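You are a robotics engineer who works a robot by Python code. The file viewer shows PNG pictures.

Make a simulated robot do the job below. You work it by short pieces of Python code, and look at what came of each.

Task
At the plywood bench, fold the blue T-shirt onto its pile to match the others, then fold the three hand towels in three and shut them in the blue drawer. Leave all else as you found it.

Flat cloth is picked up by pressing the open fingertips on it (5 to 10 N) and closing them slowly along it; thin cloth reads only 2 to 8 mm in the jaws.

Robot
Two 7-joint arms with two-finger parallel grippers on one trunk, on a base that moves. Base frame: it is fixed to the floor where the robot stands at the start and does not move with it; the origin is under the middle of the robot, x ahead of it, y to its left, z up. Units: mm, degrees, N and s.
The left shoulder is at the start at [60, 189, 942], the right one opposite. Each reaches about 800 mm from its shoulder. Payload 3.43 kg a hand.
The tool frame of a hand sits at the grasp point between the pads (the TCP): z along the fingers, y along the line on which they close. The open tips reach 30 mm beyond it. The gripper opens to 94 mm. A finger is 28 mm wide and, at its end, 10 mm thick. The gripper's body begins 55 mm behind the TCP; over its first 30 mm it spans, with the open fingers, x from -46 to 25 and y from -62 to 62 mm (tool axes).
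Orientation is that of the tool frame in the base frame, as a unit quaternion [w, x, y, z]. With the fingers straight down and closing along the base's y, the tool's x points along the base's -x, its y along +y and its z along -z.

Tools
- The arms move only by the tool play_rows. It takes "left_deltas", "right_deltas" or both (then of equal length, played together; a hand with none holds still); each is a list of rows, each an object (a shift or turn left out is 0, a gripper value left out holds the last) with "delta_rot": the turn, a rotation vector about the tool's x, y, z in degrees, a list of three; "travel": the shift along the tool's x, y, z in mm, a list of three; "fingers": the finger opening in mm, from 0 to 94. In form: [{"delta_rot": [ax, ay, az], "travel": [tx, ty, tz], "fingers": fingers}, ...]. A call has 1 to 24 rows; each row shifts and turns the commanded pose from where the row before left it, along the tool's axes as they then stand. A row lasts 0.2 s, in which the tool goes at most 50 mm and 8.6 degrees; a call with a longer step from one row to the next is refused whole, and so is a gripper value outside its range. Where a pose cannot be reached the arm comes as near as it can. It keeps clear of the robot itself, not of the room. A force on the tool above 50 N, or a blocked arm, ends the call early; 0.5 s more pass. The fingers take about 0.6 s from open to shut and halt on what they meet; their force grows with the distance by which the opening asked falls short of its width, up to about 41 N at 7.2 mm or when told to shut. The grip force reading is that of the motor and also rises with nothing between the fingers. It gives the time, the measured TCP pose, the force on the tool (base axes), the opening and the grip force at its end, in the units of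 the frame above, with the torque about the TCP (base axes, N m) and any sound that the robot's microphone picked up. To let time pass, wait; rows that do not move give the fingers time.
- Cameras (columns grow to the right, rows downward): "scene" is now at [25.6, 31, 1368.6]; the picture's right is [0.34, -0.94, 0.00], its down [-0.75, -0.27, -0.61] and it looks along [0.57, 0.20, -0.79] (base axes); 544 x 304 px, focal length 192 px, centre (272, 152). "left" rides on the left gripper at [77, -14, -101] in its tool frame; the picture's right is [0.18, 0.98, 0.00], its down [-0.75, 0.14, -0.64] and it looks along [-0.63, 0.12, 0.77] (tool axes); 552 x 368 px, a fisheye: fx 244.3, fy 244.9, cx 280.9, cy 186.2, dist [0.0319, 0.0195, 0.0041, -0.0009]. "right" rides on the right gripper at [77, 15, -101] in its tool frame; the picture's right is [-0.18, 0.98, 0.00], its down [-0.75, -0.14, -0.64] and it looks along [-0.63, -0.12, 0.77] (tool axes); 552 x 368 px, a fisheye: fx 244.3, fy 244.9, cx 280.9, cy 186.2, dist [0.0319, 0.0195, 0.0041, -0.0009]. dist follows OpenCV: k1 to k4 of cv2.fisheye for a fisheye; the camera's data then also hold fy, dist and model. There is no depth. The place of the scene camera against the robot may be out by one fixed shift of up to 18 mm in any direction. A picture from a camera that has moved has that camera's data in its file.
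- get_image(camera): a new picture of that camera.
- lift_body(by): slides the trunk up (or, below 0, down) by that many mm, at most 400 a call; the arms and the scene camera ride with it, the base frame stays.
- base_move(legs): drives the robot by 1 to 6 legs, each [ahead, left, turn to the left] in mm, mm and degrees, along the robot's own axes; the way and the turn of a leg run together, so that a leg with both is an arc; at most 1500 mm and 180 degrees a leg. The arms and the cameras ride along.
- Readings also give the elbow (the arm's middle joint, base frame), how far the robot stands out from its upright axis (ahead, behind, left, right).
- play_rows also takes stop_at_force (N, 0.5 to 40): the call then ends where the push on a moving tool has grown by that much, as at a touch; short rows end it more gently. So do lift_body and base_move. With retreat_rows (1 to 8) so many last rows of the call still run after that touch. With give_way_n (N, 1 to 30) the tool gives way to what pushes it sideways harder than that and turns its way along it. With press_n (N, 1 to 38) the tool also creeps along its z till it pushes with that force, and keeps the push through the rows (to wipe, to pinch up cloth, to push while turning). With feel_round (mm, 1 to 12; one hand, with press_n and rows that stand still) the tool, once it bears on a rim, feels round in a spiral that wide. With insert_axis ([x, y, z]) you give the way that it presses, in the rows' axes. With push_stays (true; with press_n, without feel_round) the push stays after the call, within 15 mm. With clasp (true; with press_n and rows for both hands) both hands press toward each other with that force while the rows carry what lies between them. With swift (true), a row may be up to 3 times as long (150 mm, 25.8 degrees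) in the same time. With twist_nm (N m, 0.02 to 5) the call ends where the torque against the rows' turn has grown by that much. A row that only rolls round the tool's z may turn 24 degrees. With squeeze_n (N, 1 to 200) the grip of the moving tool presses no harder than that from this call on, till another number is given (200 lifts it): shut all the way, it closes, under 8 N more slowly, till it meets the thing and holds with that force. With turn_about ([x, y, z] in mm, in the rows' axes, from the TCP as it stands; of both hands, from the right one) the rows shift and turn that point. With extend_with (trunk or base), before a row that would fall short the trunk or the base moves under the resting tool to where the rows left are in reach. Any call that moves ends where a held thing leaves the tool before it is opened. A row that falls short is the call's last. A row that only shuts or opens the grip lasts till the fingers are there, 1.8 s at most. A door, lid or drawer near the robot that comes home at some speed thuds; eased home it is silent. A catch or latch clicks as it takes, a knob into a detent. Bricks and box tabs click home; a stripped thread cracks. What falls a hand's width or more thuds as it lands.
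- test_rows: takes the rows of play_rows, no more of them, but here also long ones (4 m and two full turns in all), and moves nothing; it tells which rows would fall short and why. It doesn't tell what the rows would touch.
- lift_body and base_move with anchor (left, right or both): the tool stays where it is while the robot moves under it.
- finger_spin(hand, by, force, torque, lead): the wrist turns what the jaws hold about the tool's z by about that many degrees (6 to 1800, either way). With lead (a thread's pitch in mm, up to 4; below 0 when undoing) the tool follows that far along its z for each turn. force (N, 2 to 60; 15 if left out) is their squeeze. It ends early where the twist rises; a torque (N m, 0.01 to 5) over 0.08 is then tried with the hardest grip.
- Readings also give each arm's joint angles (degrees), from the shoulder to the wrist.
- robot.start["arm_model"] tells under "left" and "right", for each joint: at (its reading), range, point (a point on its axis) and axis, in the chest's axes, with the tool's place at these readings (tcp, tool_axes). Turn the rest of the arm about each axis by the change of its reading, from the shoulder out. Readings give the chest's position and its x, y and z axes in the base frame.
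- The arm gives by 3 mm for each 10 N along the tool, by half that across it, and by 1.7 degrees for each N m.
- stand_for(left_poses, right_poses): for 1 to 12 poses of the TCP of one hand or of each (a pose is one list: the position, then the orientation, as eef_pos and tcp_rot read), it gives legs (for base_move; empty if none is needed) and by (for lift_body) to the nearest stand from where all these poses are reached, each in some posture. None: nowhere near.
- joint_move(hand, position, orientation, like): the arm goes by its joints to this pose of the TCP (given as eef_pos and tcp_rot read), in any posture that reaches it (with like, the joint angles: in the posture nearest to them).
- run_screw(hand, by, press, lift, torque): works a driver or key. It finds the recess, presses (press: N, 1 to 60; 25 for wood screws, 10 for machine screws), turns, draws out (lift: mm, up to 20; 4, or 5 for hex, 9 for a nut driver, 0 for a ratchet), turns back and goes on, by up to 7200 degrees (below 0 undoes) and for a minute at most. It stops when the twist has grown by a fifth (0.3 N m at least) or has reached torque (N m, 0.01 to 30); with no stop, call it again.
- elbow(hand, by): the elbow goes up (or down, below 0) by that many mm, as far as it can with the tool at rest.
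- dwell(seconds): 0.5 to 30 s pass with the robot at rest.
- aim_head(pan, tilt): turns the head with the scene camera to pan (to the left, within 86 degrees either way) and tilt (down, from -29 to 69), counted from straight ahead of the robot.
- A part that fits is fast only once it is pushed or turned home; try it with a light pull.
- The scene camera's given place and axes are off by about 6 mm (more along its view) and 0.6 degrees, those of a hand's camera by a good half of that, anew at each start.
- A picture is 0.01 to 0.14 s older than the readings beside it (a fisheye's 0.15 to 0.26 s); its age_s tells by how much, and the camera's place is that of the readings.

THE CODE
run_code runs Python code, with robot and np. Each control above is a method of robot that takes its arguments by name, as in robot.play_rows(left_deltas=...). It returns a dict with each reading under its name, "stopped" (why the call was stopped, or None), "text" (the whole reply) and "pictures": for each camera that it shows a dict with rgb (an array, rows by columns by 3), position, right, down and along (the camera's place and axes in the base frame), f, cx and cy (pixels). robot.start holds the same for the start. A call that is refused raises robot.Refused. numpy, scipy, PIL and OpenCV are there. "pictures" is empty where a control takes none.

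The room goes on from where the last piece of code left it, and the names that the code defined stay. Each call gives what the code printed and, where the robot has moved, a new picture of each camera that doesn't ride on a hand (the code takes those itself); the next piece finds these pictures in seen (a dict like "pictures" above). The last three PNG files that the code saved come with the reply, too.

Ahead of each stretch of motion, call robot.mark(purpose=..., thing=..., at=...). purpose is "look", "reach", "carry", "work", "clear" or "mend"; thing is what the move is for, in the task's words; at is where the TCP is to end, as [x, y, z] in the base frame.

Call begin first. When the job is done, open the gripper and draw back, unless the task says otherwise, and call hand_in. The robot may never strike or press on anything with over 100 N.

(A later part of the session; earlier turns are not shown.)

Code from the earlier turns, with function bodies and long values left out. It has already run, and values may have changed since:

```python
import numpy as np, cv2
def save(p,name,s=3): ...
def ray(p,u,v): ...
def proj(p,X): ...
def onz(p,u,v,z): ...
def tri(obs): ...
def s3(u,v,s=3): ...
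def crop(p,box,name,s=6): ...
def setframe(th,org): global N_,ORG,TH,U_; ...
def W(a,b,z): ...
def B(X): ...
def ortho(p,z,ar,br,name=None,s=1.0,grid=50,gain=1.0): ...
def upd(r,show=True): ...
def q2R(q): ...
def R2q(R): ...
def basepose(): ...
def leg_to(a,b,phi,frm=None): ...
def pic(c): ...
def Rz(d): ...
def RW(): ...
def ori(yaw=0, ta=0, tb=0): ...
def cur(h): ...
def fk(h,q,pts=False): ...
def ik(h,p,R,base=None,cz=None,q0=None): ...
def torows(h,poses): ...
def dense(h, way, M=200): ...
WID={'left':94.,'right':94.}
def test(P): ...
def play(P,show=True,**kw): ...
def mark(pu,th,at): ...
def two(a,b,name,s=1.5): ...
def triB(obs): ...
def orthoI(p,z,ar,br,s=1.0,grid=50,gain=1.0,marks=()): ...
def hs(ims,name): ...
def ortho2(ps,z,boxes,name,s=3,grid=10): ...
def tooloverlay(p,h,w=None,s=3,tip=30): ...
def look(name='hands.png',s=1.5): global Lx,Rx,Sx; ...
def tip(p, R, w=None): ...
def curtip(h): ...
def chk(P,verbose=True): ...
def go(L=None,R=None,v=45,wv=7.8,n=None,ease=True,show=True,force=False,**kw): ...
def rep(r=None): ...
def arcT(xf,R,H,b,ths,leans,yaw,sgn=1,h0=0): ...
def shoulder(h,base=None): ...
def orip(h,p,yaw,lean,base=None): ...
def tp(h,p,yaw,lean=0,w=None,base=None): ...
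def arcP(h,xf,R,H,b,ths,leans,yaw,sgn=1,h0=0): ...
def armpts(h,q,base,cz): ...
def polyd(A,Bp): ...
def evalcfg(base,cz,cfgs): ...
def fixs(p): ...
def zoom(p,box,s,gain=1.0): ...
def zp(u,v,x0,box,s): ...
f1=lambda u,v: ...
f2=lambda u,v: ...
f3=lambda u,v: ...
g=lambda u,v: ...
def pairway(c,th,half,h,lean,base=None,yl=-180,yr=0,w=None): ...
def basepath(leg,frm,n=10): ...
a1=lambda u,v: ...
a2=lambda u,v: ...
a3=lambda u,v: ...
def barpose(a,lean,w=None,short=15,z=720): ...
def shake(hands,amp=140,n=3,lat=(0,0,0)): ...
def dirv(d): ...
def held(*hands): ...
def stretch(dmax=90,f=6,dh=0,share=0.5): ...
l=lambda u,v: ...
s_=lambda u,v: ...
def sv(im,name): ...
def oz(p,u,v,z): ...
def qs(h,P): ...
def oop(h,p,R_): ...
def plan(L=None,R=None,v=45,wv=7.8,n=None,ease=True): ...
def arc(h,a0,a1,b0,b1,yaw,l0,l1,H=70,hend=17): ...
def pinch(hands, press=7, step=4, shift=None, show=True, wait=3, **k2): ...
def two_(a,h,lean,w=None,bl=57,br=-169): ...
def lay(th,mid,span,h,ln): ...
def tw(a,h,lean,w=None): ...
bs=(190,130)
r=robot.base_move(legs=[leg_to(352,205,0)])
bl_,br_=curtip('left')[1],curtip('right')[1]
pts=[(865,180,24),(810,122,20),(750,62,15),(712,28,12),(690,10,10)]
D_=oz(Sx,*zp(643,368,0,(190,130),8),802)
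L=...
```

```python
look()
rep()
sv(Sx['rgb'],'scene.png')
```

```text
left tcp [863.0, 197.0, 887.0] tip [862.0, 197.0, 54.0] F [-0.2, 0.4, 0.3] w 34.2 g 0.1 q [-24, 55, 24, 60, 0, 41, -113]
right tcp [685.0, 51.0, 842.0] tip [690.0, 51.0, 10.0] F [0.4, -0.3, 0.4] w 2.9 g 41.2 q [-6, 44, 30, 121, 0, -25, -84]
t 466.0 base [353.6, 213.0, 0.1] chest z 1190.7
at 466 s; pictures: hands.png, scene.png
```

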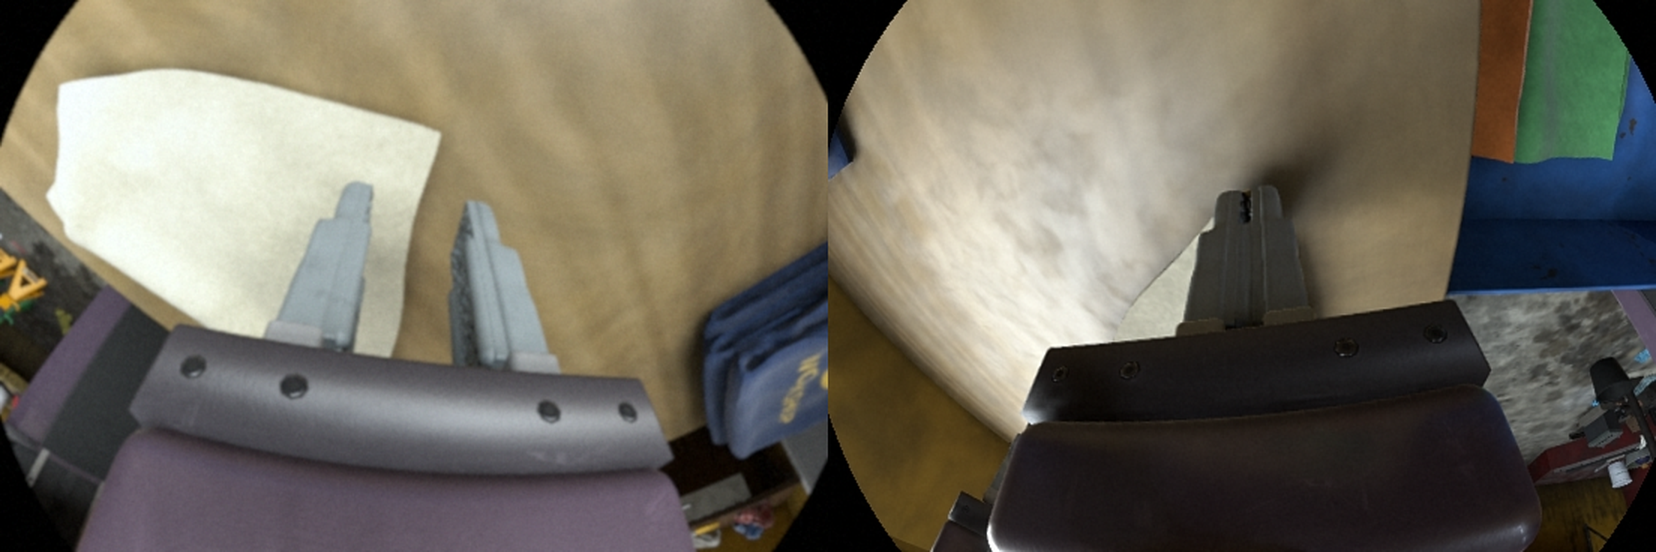

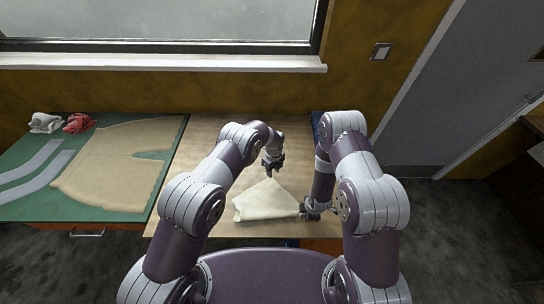

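```python
o1=orthoI(Lx,800,(600,950),(0,430),2.0,50)
o2=orthoI(Sx,800,(600,950),(0,430),2.0,50)
hs([o1,o2],'o.png')
print(oz(Lx,441/1.5,132/1.5,800), oz(Lx,404/1.5,280/1.5,800), oz(Lx,175/1.5,70/1.5,800), oz(Lx,60/1.5,84/1.5,800))
print(WID)
```

```text
[884. 209. 800.] [806. 142. 800.] [797. 332. 800.] [730. 397. 800.]
{'left': 36.0, 'right': 0.0}
at 466 s; pictures: o.png
```

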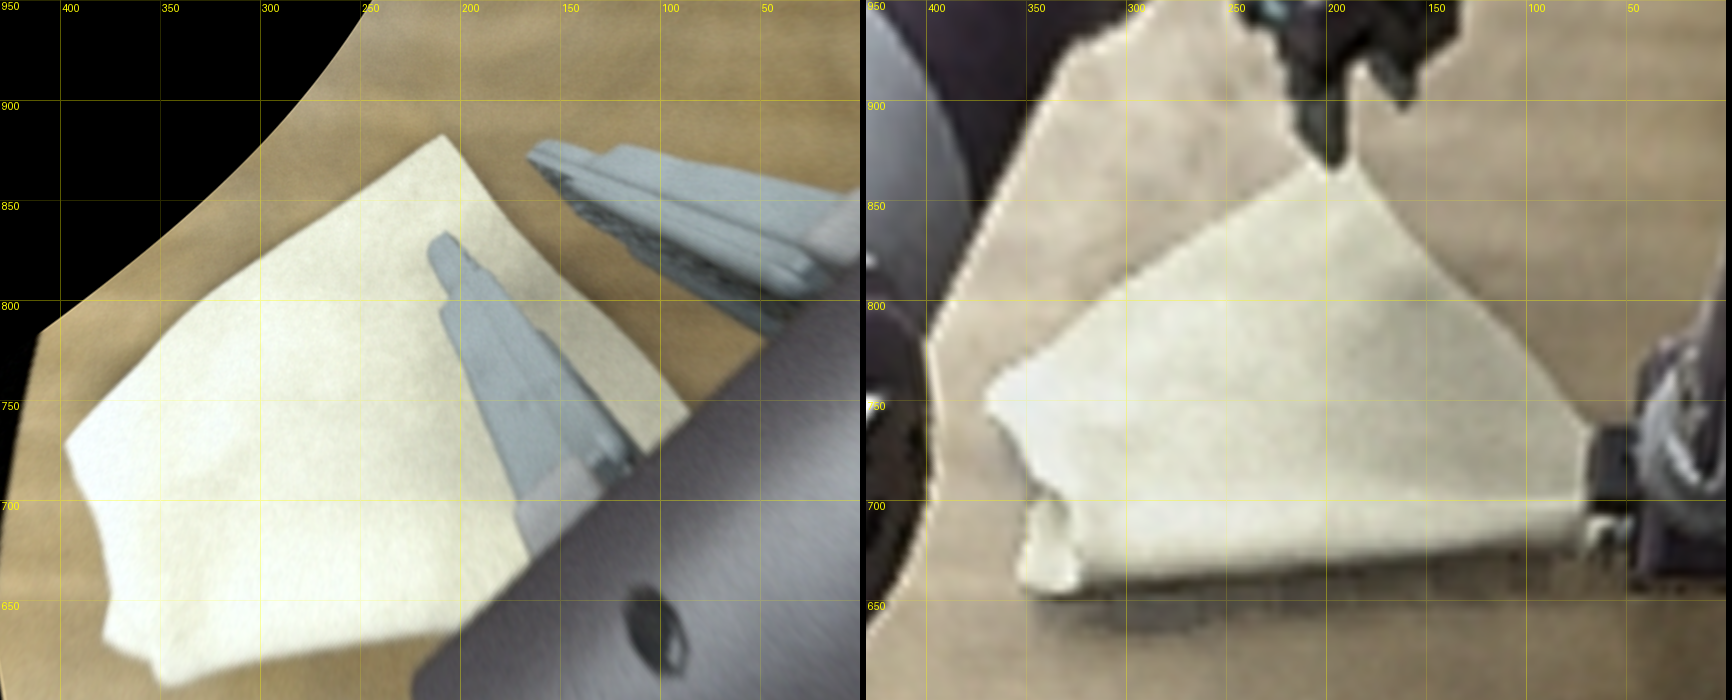

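```python
u=np.array([-0.62,0.78])
mark('reach','white hand towel, corner',(867,202,835))
Rr=ori(-140,1.0*u[0],1.0*u[1])
go(L=[tip((867,202,10),Rr,36)],v=22)
pinch(['left'],press=7,shift={'left':(u[0]*10,u[1]*10,0)},wait=4,squeeze_n=35)
look()
```

```text
left tcp [867.0, 201.0, 842.0] tip [867.0, 201.0, 9.0] F [-0.1, 0.4, 0.3] w 34.2 g 0.1 q [-24, 63, 24, 55, -1, 39, -116]
right tcp [685.0, 51.0, 842.0] tip [690.0, 51.0, 10.0] F [0.3, -0.5, 0.5] w 2.9 g 41.4 q [-6, 44, 30, 121, 0, -25, -84]
t 467.2 base [353.6, 213.0, 0.1] chest z 1190.8
   err left [-0.1 -0.5 -0.6] [-0.1 -0.   0.1]
left tcp [863.0, 208.0, 832.0] tip [862.0, 208.0, -1.0] F [0.5, -2.3, 7.1] w 2.6 g 40.8 q [-23, 63, 25, 55, 0, 37, -116]
right tcp [685.0, 50.0, 842.0] tip [690.0, 51.0, 10.0] F [0.5, -0.1, 0.6] w 2.9 g 41.1 q [-6, 44, 30, 121, 0, -25, -84]
t 470.2 base [353.7, 212.9, 0.1] chest z 1190.8
at 470 s; pictures: scene, hands.png
```

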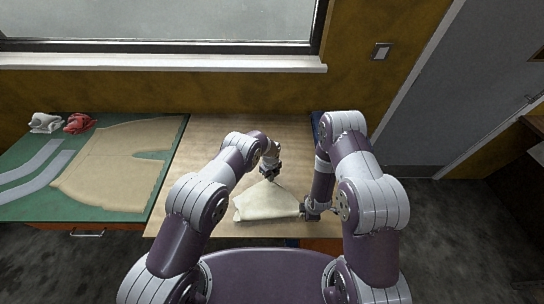

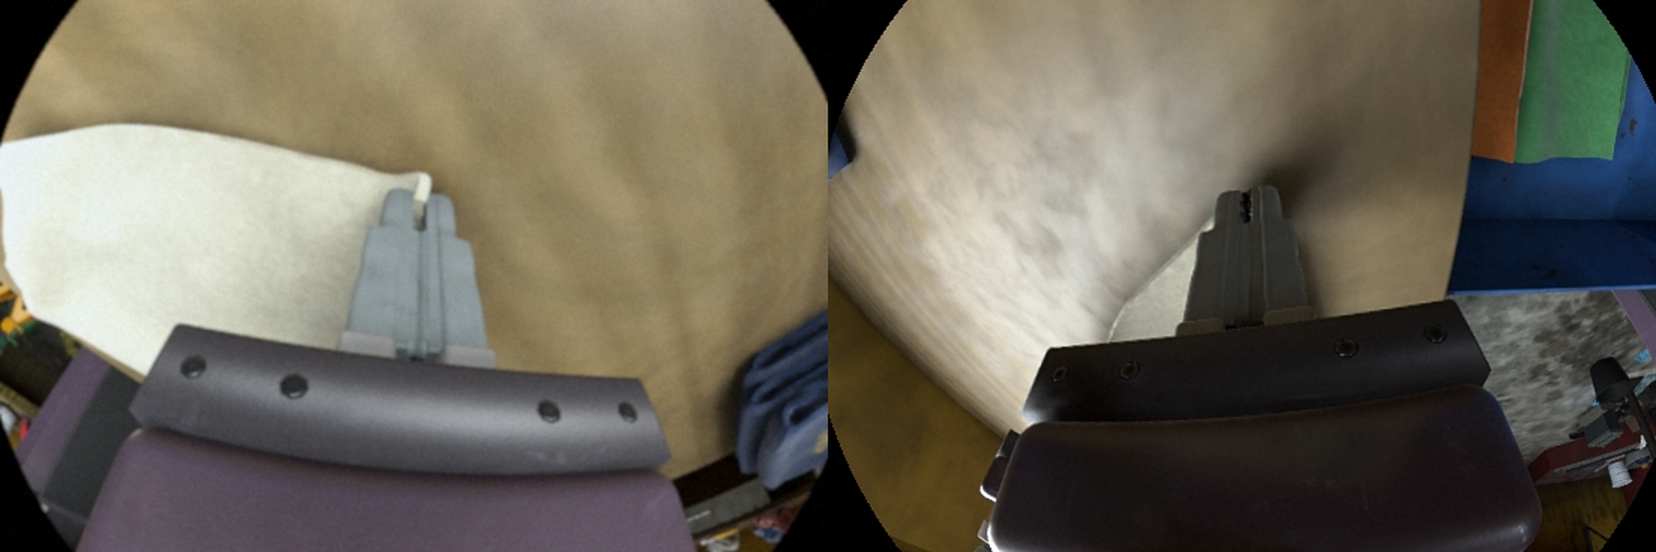

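```python
held('left','right')
mark('work','white hand towel, lift it open by two corners',(880,320,1140))
def lay2(th,mid,span,h,ln):
    e=np.array([np.sin(np.radians(th)),-np.cos(np.radians(th))]); m=np.array(mid,float)
    return tp('left',(*(m-e*span/2),h),-90+th,ln[0]),tp('right',(*(m+e*span/2),h),90,ln[1])
r=upd(robot.lift_body(by=100),True)
held('left','right')
wp=[lay2(-30,(805,160),229,200,(6,10)),lay2(-10,(845,195),228,280,(14,14)),lay2(0,(880,208),228,315,(20,20))]
P=plan([w[0] for w in wp],[w[1] for w in wp],v=35)
print(chk(P))
```

```text
left tcp [862.0, 209.0, 928.0] tip [861.0, 209.0, 95.0] F [-0.3, -0.1, 0.4] w 2.6 g 40.8 q [-23, 63, 25, 56, 0, 37, -116]
right tcp [685.0, 51.0, 942.0] tip [690.0, 52.0, 109.0] F [0.7, 0.2, 0.1] w 2.9 g 41.5 q [-6, 45, 28, 123, 0, -25, -84]
t 471.9 base [353.6, 213.0, 0.1] chest z 1286.2
True
at 472 s; pictures: scene
```

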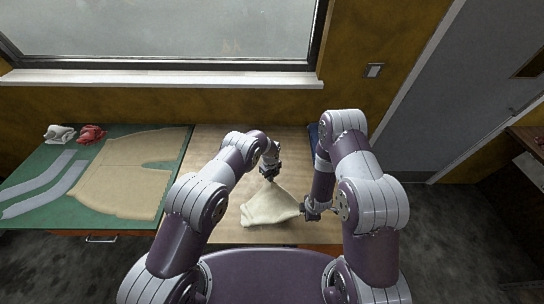

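```python
play(P)
held('left','right')
look()
sv(zoom(Sx,(180,90,380,260),4,1.0),'z.png')
```

```text
left tcp [869.0, 323.0, 1147.0] tip [879.0, 321.0, 316.0] F [0.0, 0.0, 0.4] w 2.6 g 40.9 q [-10, 16, 33, 89, -1, 22, -80]
right tcp [870.0, 93.0, 1147.0] tip [880.0, 95.0, 315.0] F [0.2, 0.1, 0.2] w 3.2 g 40.7 q [-9, 30, 4, 107, 0, 18, -81]
t 474.6 base [353.6, 213.0, 0.1] chest z 1286.4
   err left [-0.8 -1.   1.2] [ 0.4 -0.1 -0.3]
   err right [0.  0.7 0.4] [-0.1  0.4  0. ]
at 475 s; pictures: scene, hands.png, z.png
```

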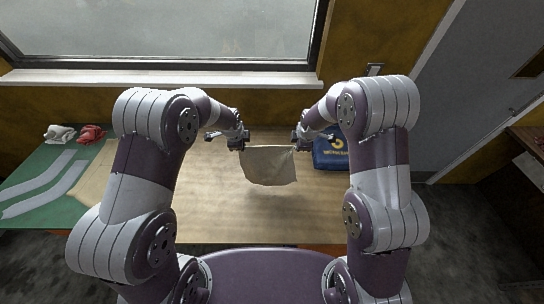

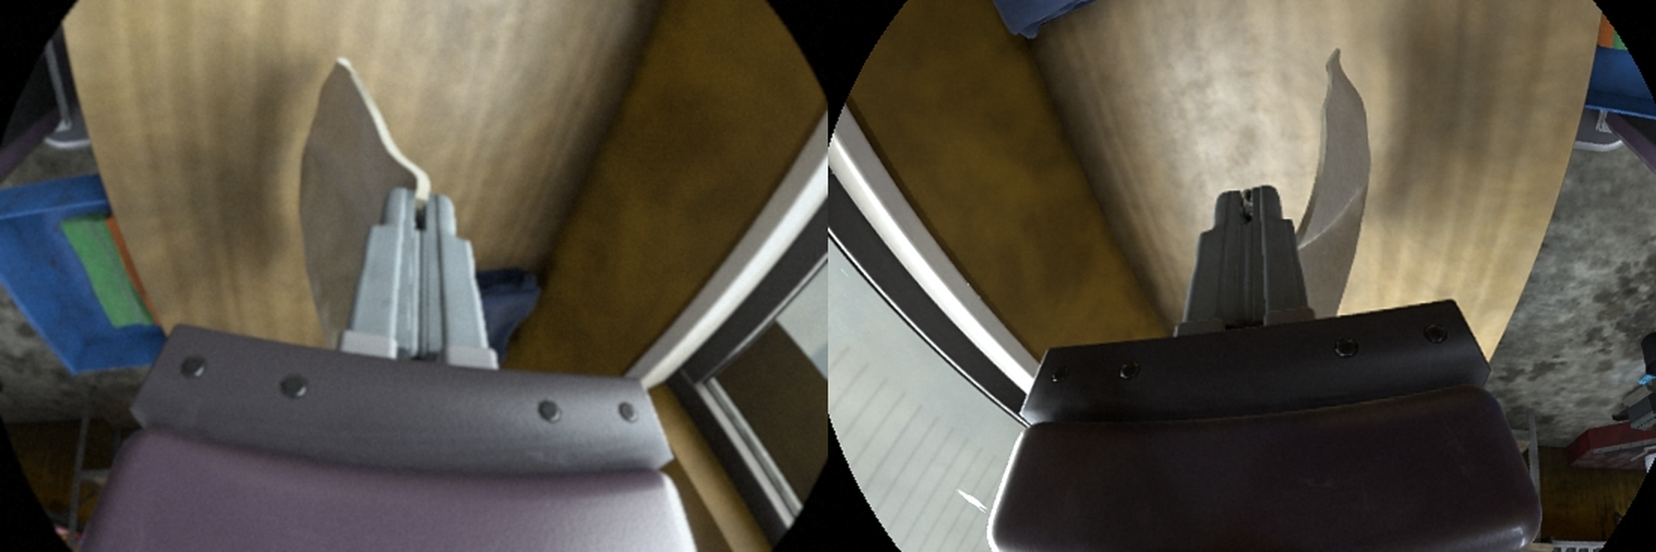

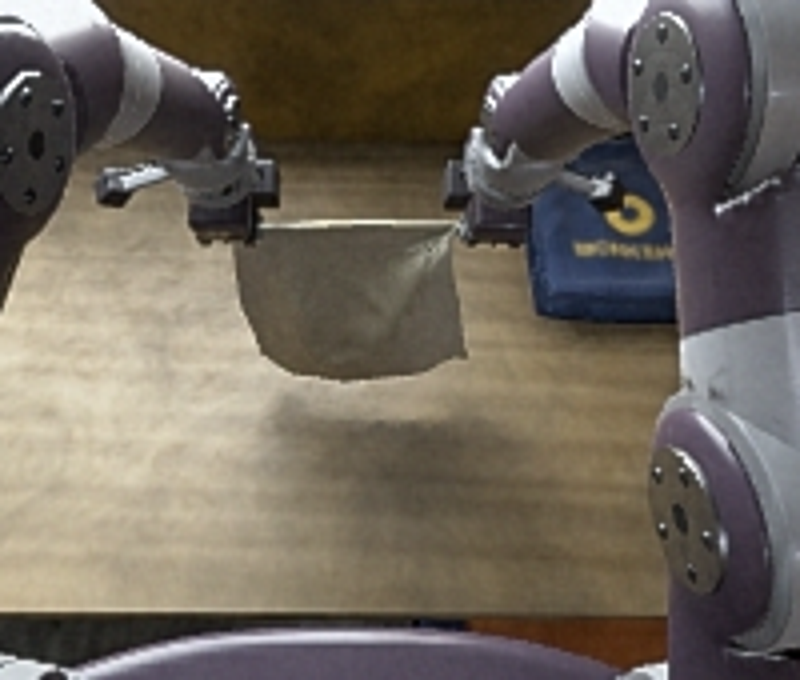

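```python
print(triB([(Lx,342/1.5,60/1.5),(Sx,180+262/4,90+355/4)]))
print(triB([(Rx,(1337-828)/1.5,50/1.5),(Sx,180+467/4,90+357/4)]))
```

```text
(array([890.6, 327.6, 836.6]), [3.1, 3.1])
(array([870.9,  66.9, 874. ]), [3.8, 3.8])
at 475 s; pictures: none, as the robot has not moved
```

```python
hs([zoom(Rx,(230,10,400,230),4,1.6),zoom(Lx,(170,20,340,240),4,1.3)],'z.png')
sv(zoom(Sx,(225,130,315,200),10,1.4),'z2.png')
for z in (820,840,860,880): print(z,oz(Lx,342/1.5,60/1.5,z),oz(Rx,(1337-828)/1.5,50/1.5,z),oz(Sx,180+262/4,90+355/4,z),oz(Sx,180+467/4,90+357/4,z))
```

```text
820 [891. 327. 820.] [881.  79. 820.] [903. 328. 820.] [899.  56. 820.]
840 [888. 331. 840.] [878.  76. 840.] [891. 325. 840.] [888.  59. 840.]
860 [885. 335. 860.] [875.  72. 860.] [880. 322. 860.] [876.  62. 860.]
880 [881. 338. 880.] [872.  69. 880.] [868. 319. 880.] [865.  65. 880.]
at 475 s; pictures: z.png, z2.png
```

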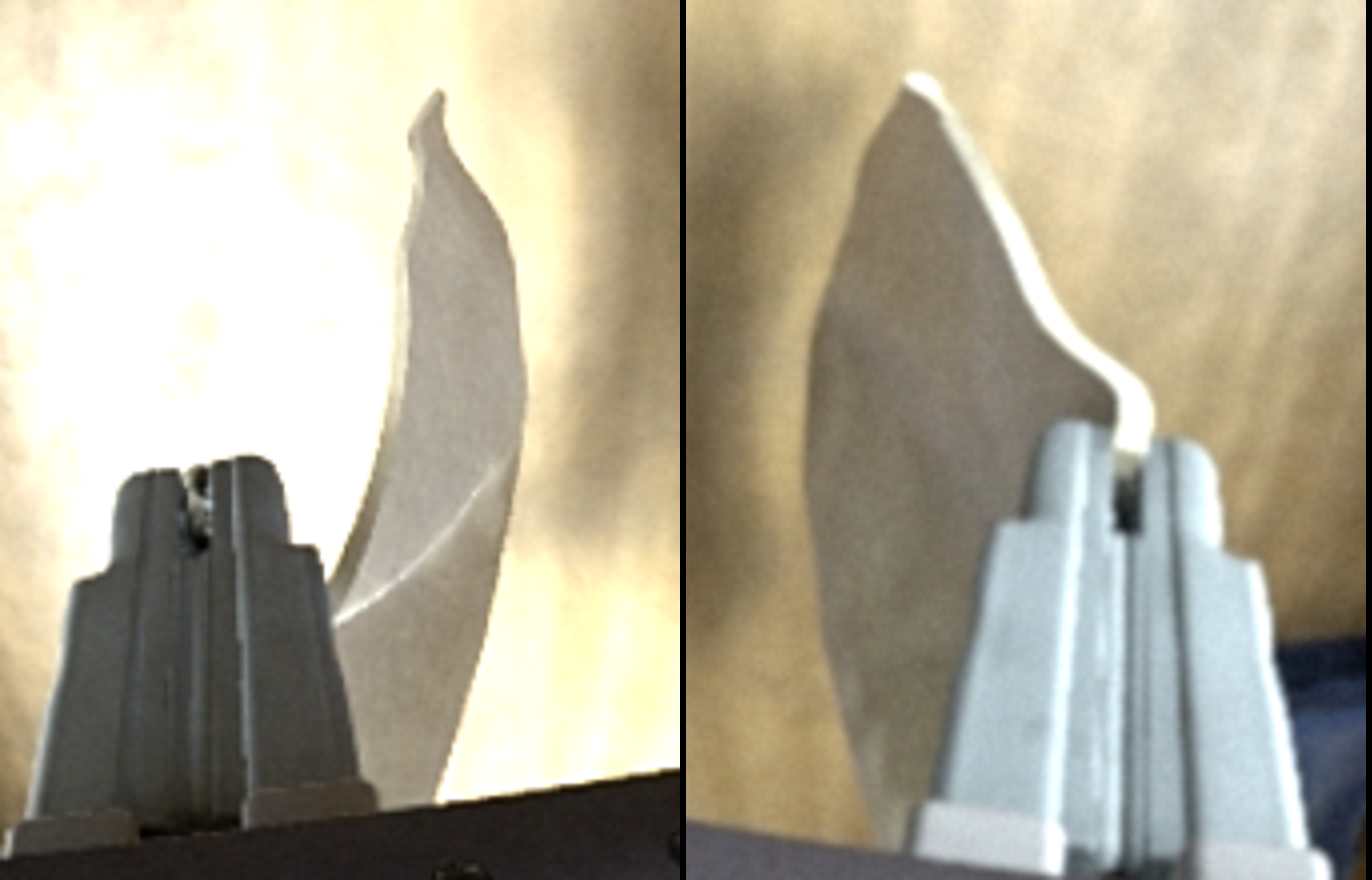

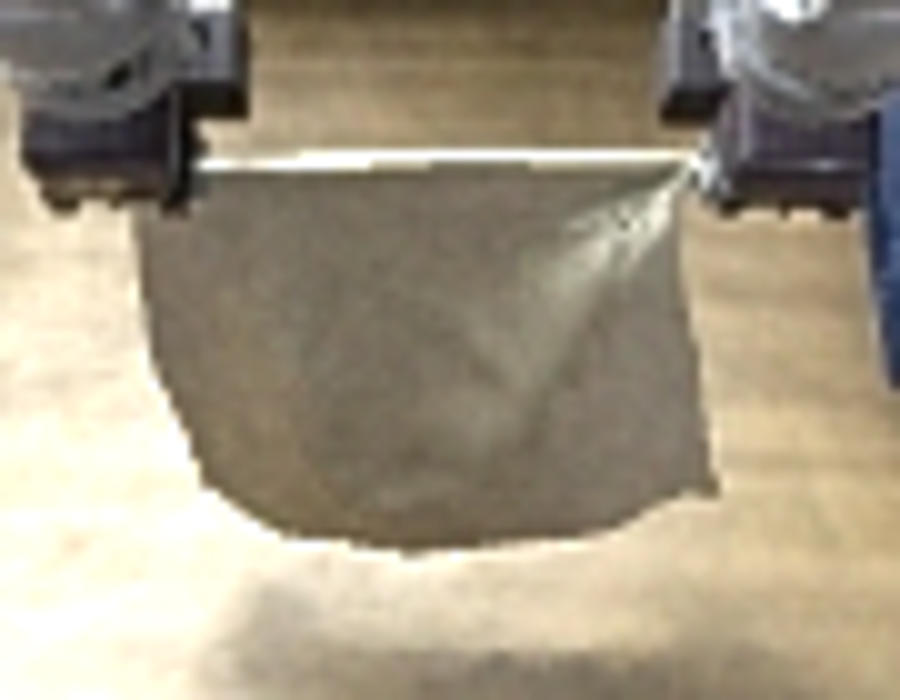

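```python
mark('work','white hand towel, lay it flat',(640,322,845))
bl,br=323,93
seq=[(925,305,27),(938,275,28),(895,225,24),(820,155,18),(735,80,14),(675,32,12),(642,9,10)]
L=[tp('left',(a,bl,h),-90,l) for a,h,l in seq]; R=[tp('right',(a,br,h),90,l) for a,h,l in seq]
P=plan(L,R,v=30); print(chk(P), len(P['left']))
play(P)
held('left','right')
look()
sv(orthoI(Sx,800,(580,1000),(0,430),2.0,50),'o.png')
```

```text
True 17
left tcp [636.0, 323.0, 842.0] tip [641.0, 321.0, 9.0] F [0.1, -0.1, 0.3] w 2.6 g 41.2 q [-19, 48, 61, 90, 0, -30, -70]
right tcp [638.0, 92.0, 840.0] tip [644.0, 93.0, 8.0] F [0.6, -0.1, 0.8] w 2.9 g 41.2 q [-17, 66, 31, 111, 0, -40, -74]
t 478.7 base [353.6, 213.0, 0.1] chest z 1288.5
   err left [-0.9 -2.1 -0. ] [-0.2 -0.3  0.5]
   err right [ 1.4  0.4 -1.3] [ 0.1 -0.9  0.1]
at 479 s; pictures: scene, hands.png, o.png
```

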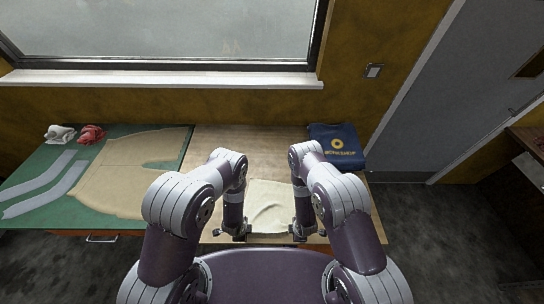

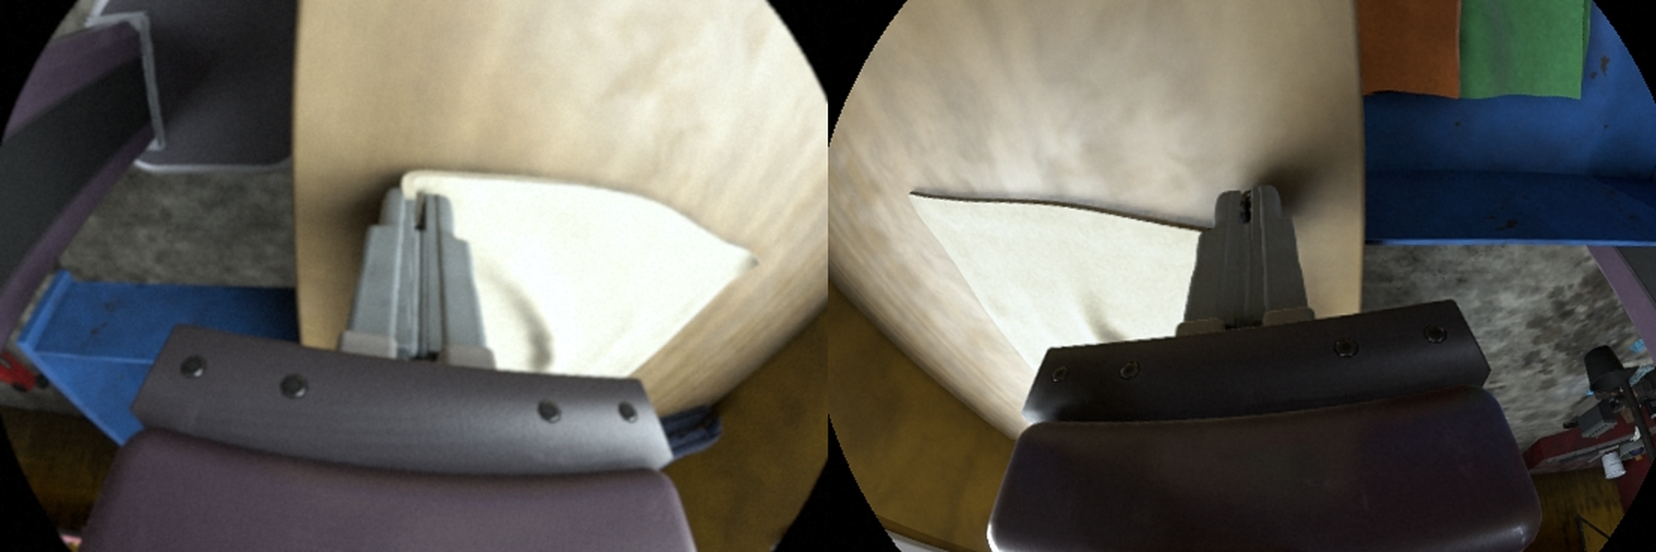

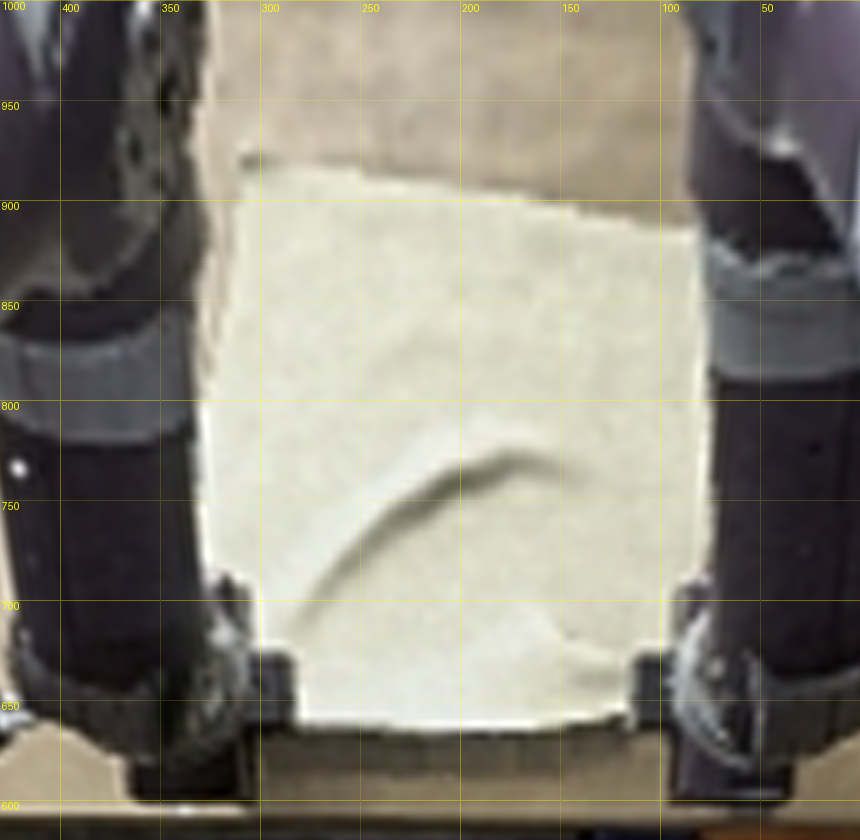

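```python
o1=orthoI(Lx,800,(580,980),(20,400),2.0,50,gain=0.85)
o2=orthoI(Rx,800,(580,980),(20,400),2.0,50,gain=0.9)
hs([o1,o2],'o.png')
print('far L',oz(Lx,757/1.5,263/1.5,800),'far R',oz(Rx,(911-828)/1.5,193/1.5,800))
hs([zoom(Rx,(220,90,340,200),7,1.3),zoom(Lx,(230,90,350,200),7,0.9)],'z.png')
```

```text
far L [954. 310. 800.] far R [880.  48. 800.]
at 479 s; pictures: o.png, z.png
```

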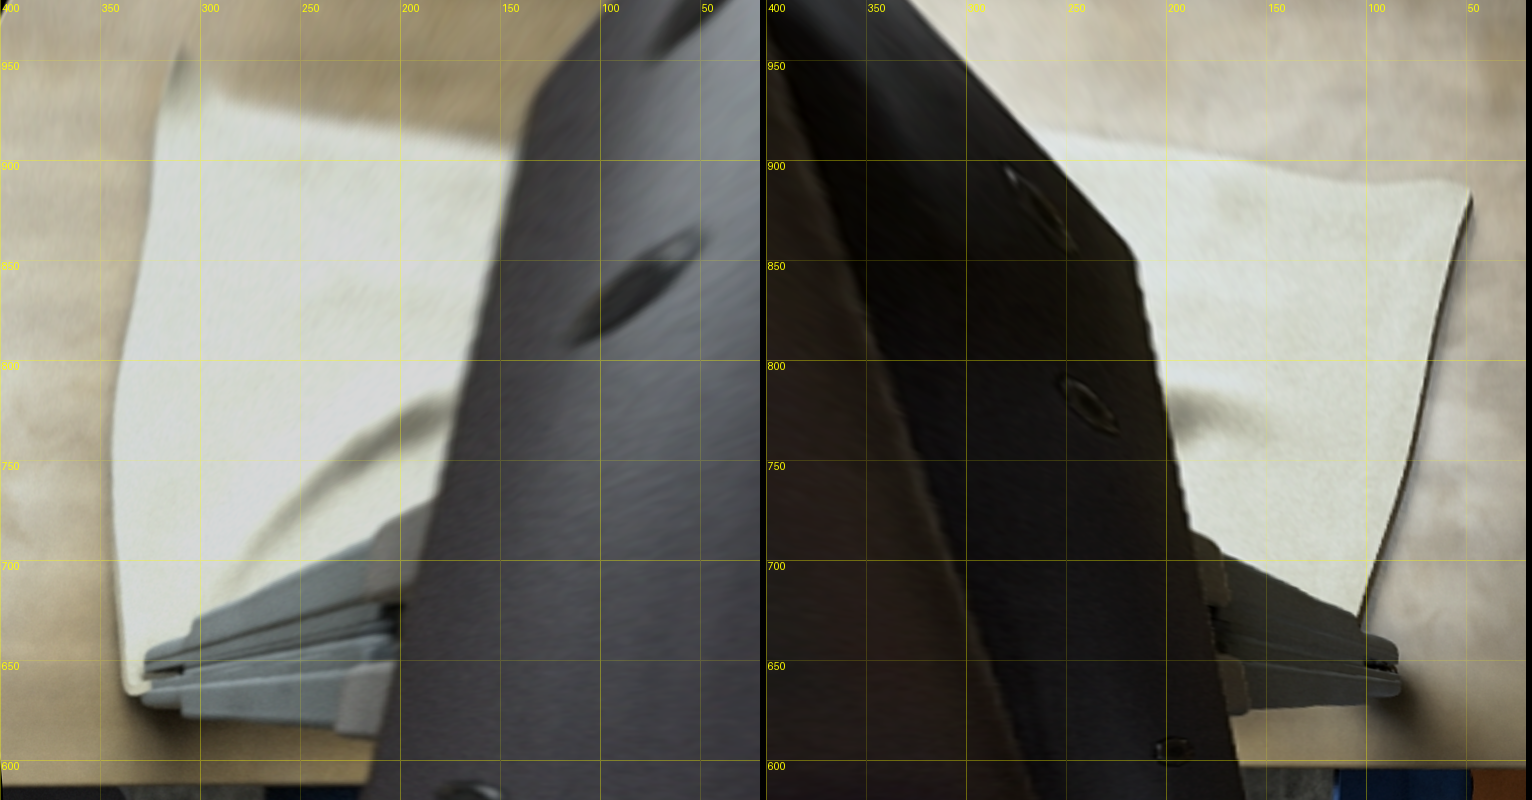

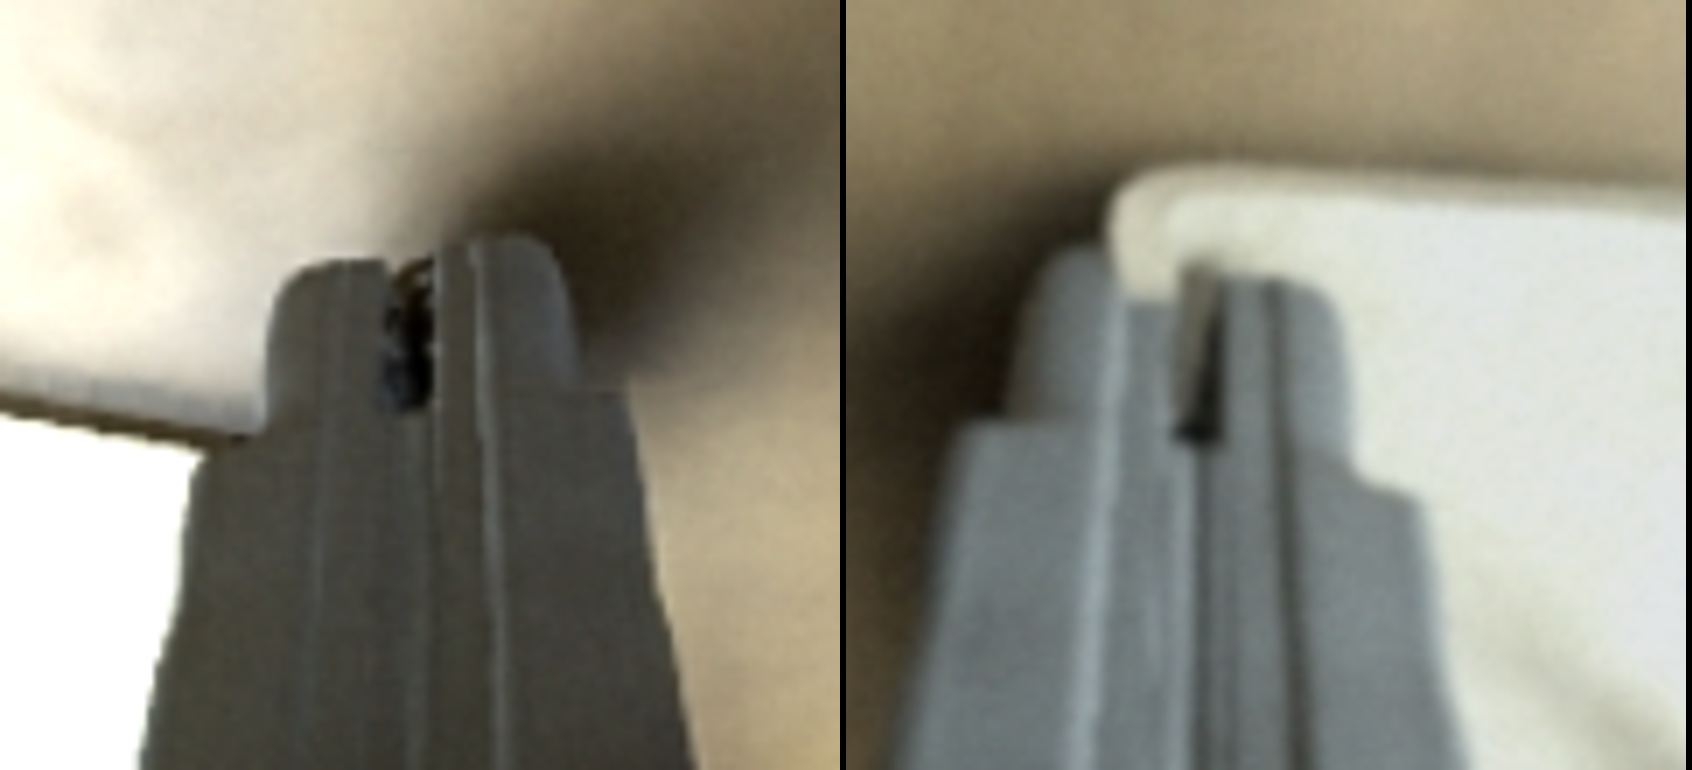

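```python
mark('clear','white hand towel, near corners',(700,315,930))
WID['left']=WID['right']=3.
L=[tp('left',(638,323,10),-90,10,16),tp('left',(634,323,22),-90,10,30),tp('left',(640,322,50),-90,10,36),tp('left',(700,316,95),-92,9,36)]
R=[tp('right',(640,93,9),90,10,16),tp('right',(634,92,22),90,10,30),tp('right',(640,90,50),90,10,36),tp('right',(695,84,95),88,9,36)]
go(L,R,v=22)
look()
o1=orthoI(Lx,800,(560,980),(20,400),1.5,50,gain=0.85)
o2=orthoI(Rx,800,(560,980),(20,400),1.5,50,gain=0.9)
o3=orthoI(Sx,800,(560,980),(20,400),1.5,50,gain=0.9)
hs([o1,o3,o2],'o.png')
```

```text
left tcp [697.0, 317.0, 928.0] tip [701.0, 316.0, 95.0] F [-0.1, 0.4, 0.3] w 35.7 g 0.1 q [-16, 33, 52, 100, 0, -13, -75]
right tcp [691.0, 83.0, 927.0] tip [696.0, 84.0, 94.0] F [0.3, -0.2, 0.6] w 36.0 g 0.0 q [-12, 50, 24, 120, -1, -22, -76]
t 480.6 base [353.6, 213.0, 0.1] chest z 1288.3
   err left [1.3 0.  0.1] [-0.1  0.2 -0.1]
   err right [ 0.9 -0.4 -0.5] [0.3 0.3 0. ]
at 481 s; pictures: scene, hands.png, o.png
```

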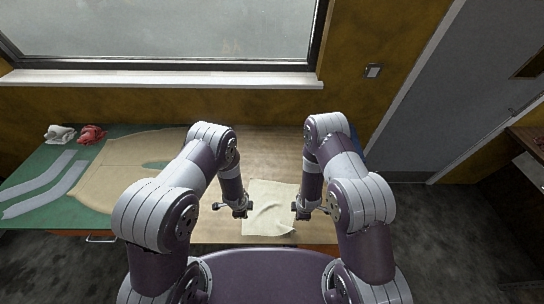

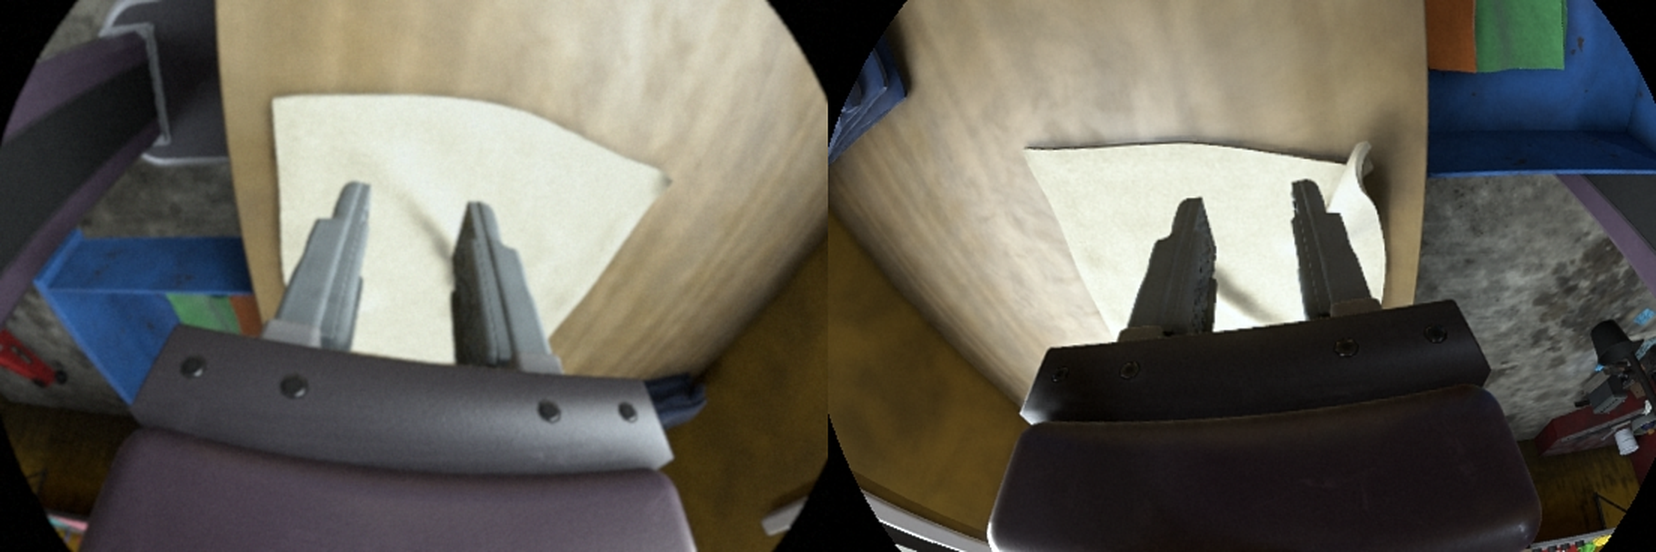

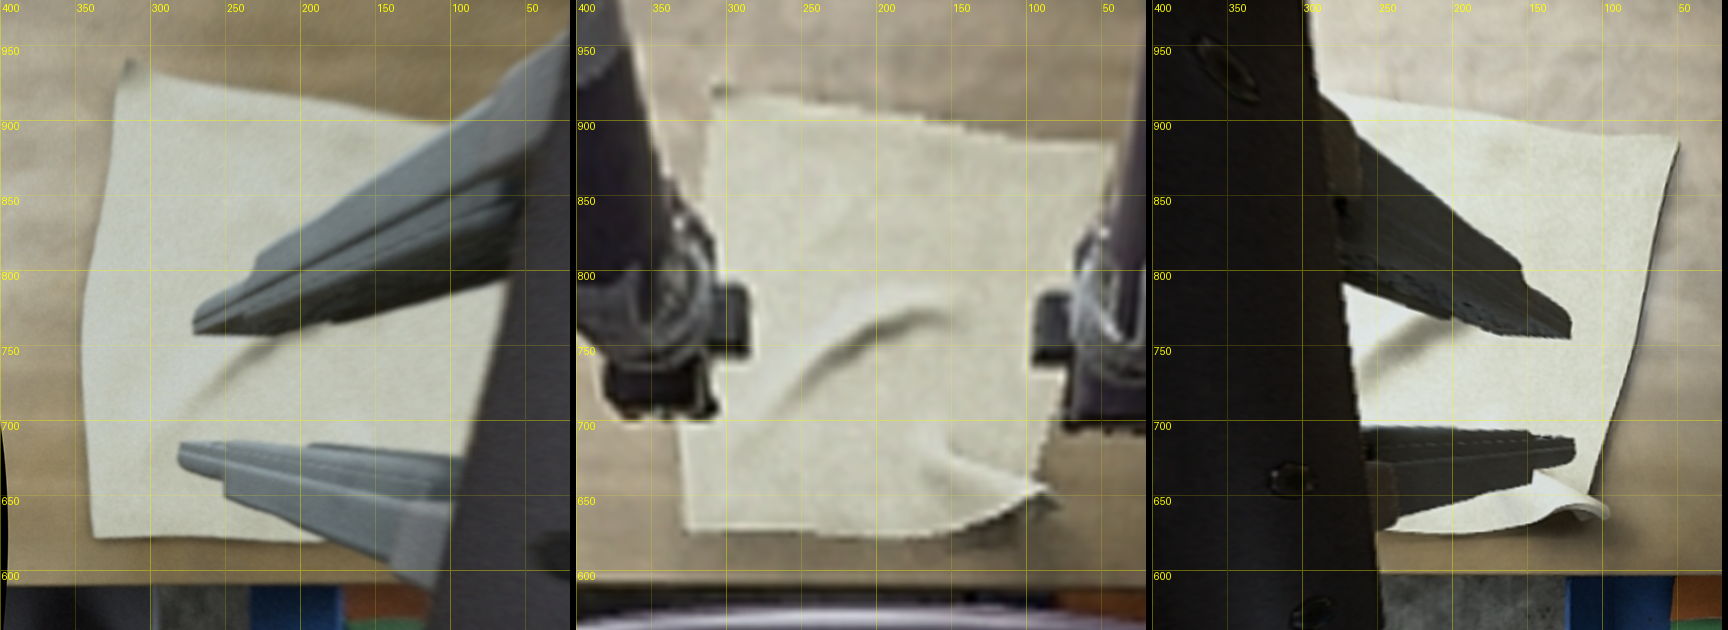

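```python
hs([zoom(Rx,(310,75,400,185),8,1.0),zoom(Sx,(265,210,310,250),18,1.0)],'z.png')
print(triB([(Rx,(1366-828)/1.5,143/1.5),(Sx,295,230.5)]))
```

```text
(array([638. ,  85.6, 824.4]), [0.9, 0.9])
at 481 s; pictures: z.png
```

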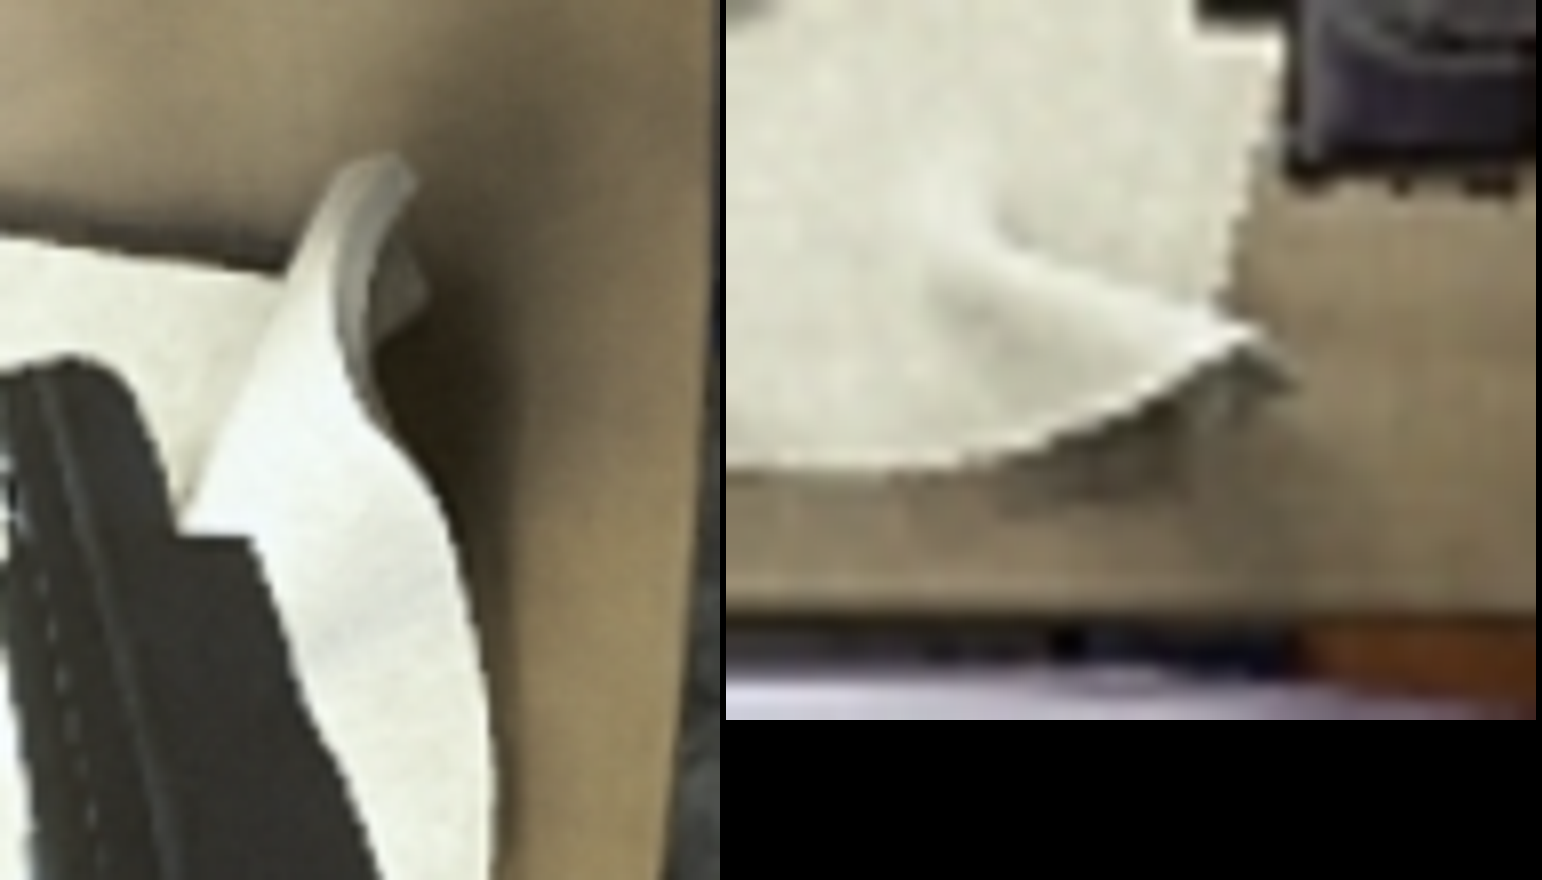

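```python
mark('reach','white hand towel, far corners',(918,300,835))
L=[tp('left',(810,308,130),-96,5,36),tp('left',(915,299,135),-99,0,36)]
R=[tp('right',(790,76,130),84,5,36),tp('right',(882,68,135),82,0,36)]
go(L,R,v=45,show=False)
upd(robot.lift_body(by=-100),True)
look()
o1=orthoI(Lx,801,(840,980),(240,380),4,10,gain=0.85)
o2=orthoI(Rx,801,(820,960),(0,140),4,10,gain=0.9)
hs([o1,o2],'o.png')
```

```text
left tcp [915.0, 298.0, 868.0] tip [915.0, 298.0, 35.0] F [0.2, 0.4, 0.3] w 35.7 g 0.0 q [-12, 67, 11, 61, 0, 41, -87]
right tcp [882.0, 68.0, 868.0] tip [881.0, 68.0, 35.0] F [0.4, -0.3, 0.1] w 36.0 g 0.1 q [-6, 63, 7, 79, -1, 31, -76]
t 484.5 base [353.6, 213.0, 0.1] chest z 1193.1
at 484 s; pictures: scene, hands.png, o.png
```

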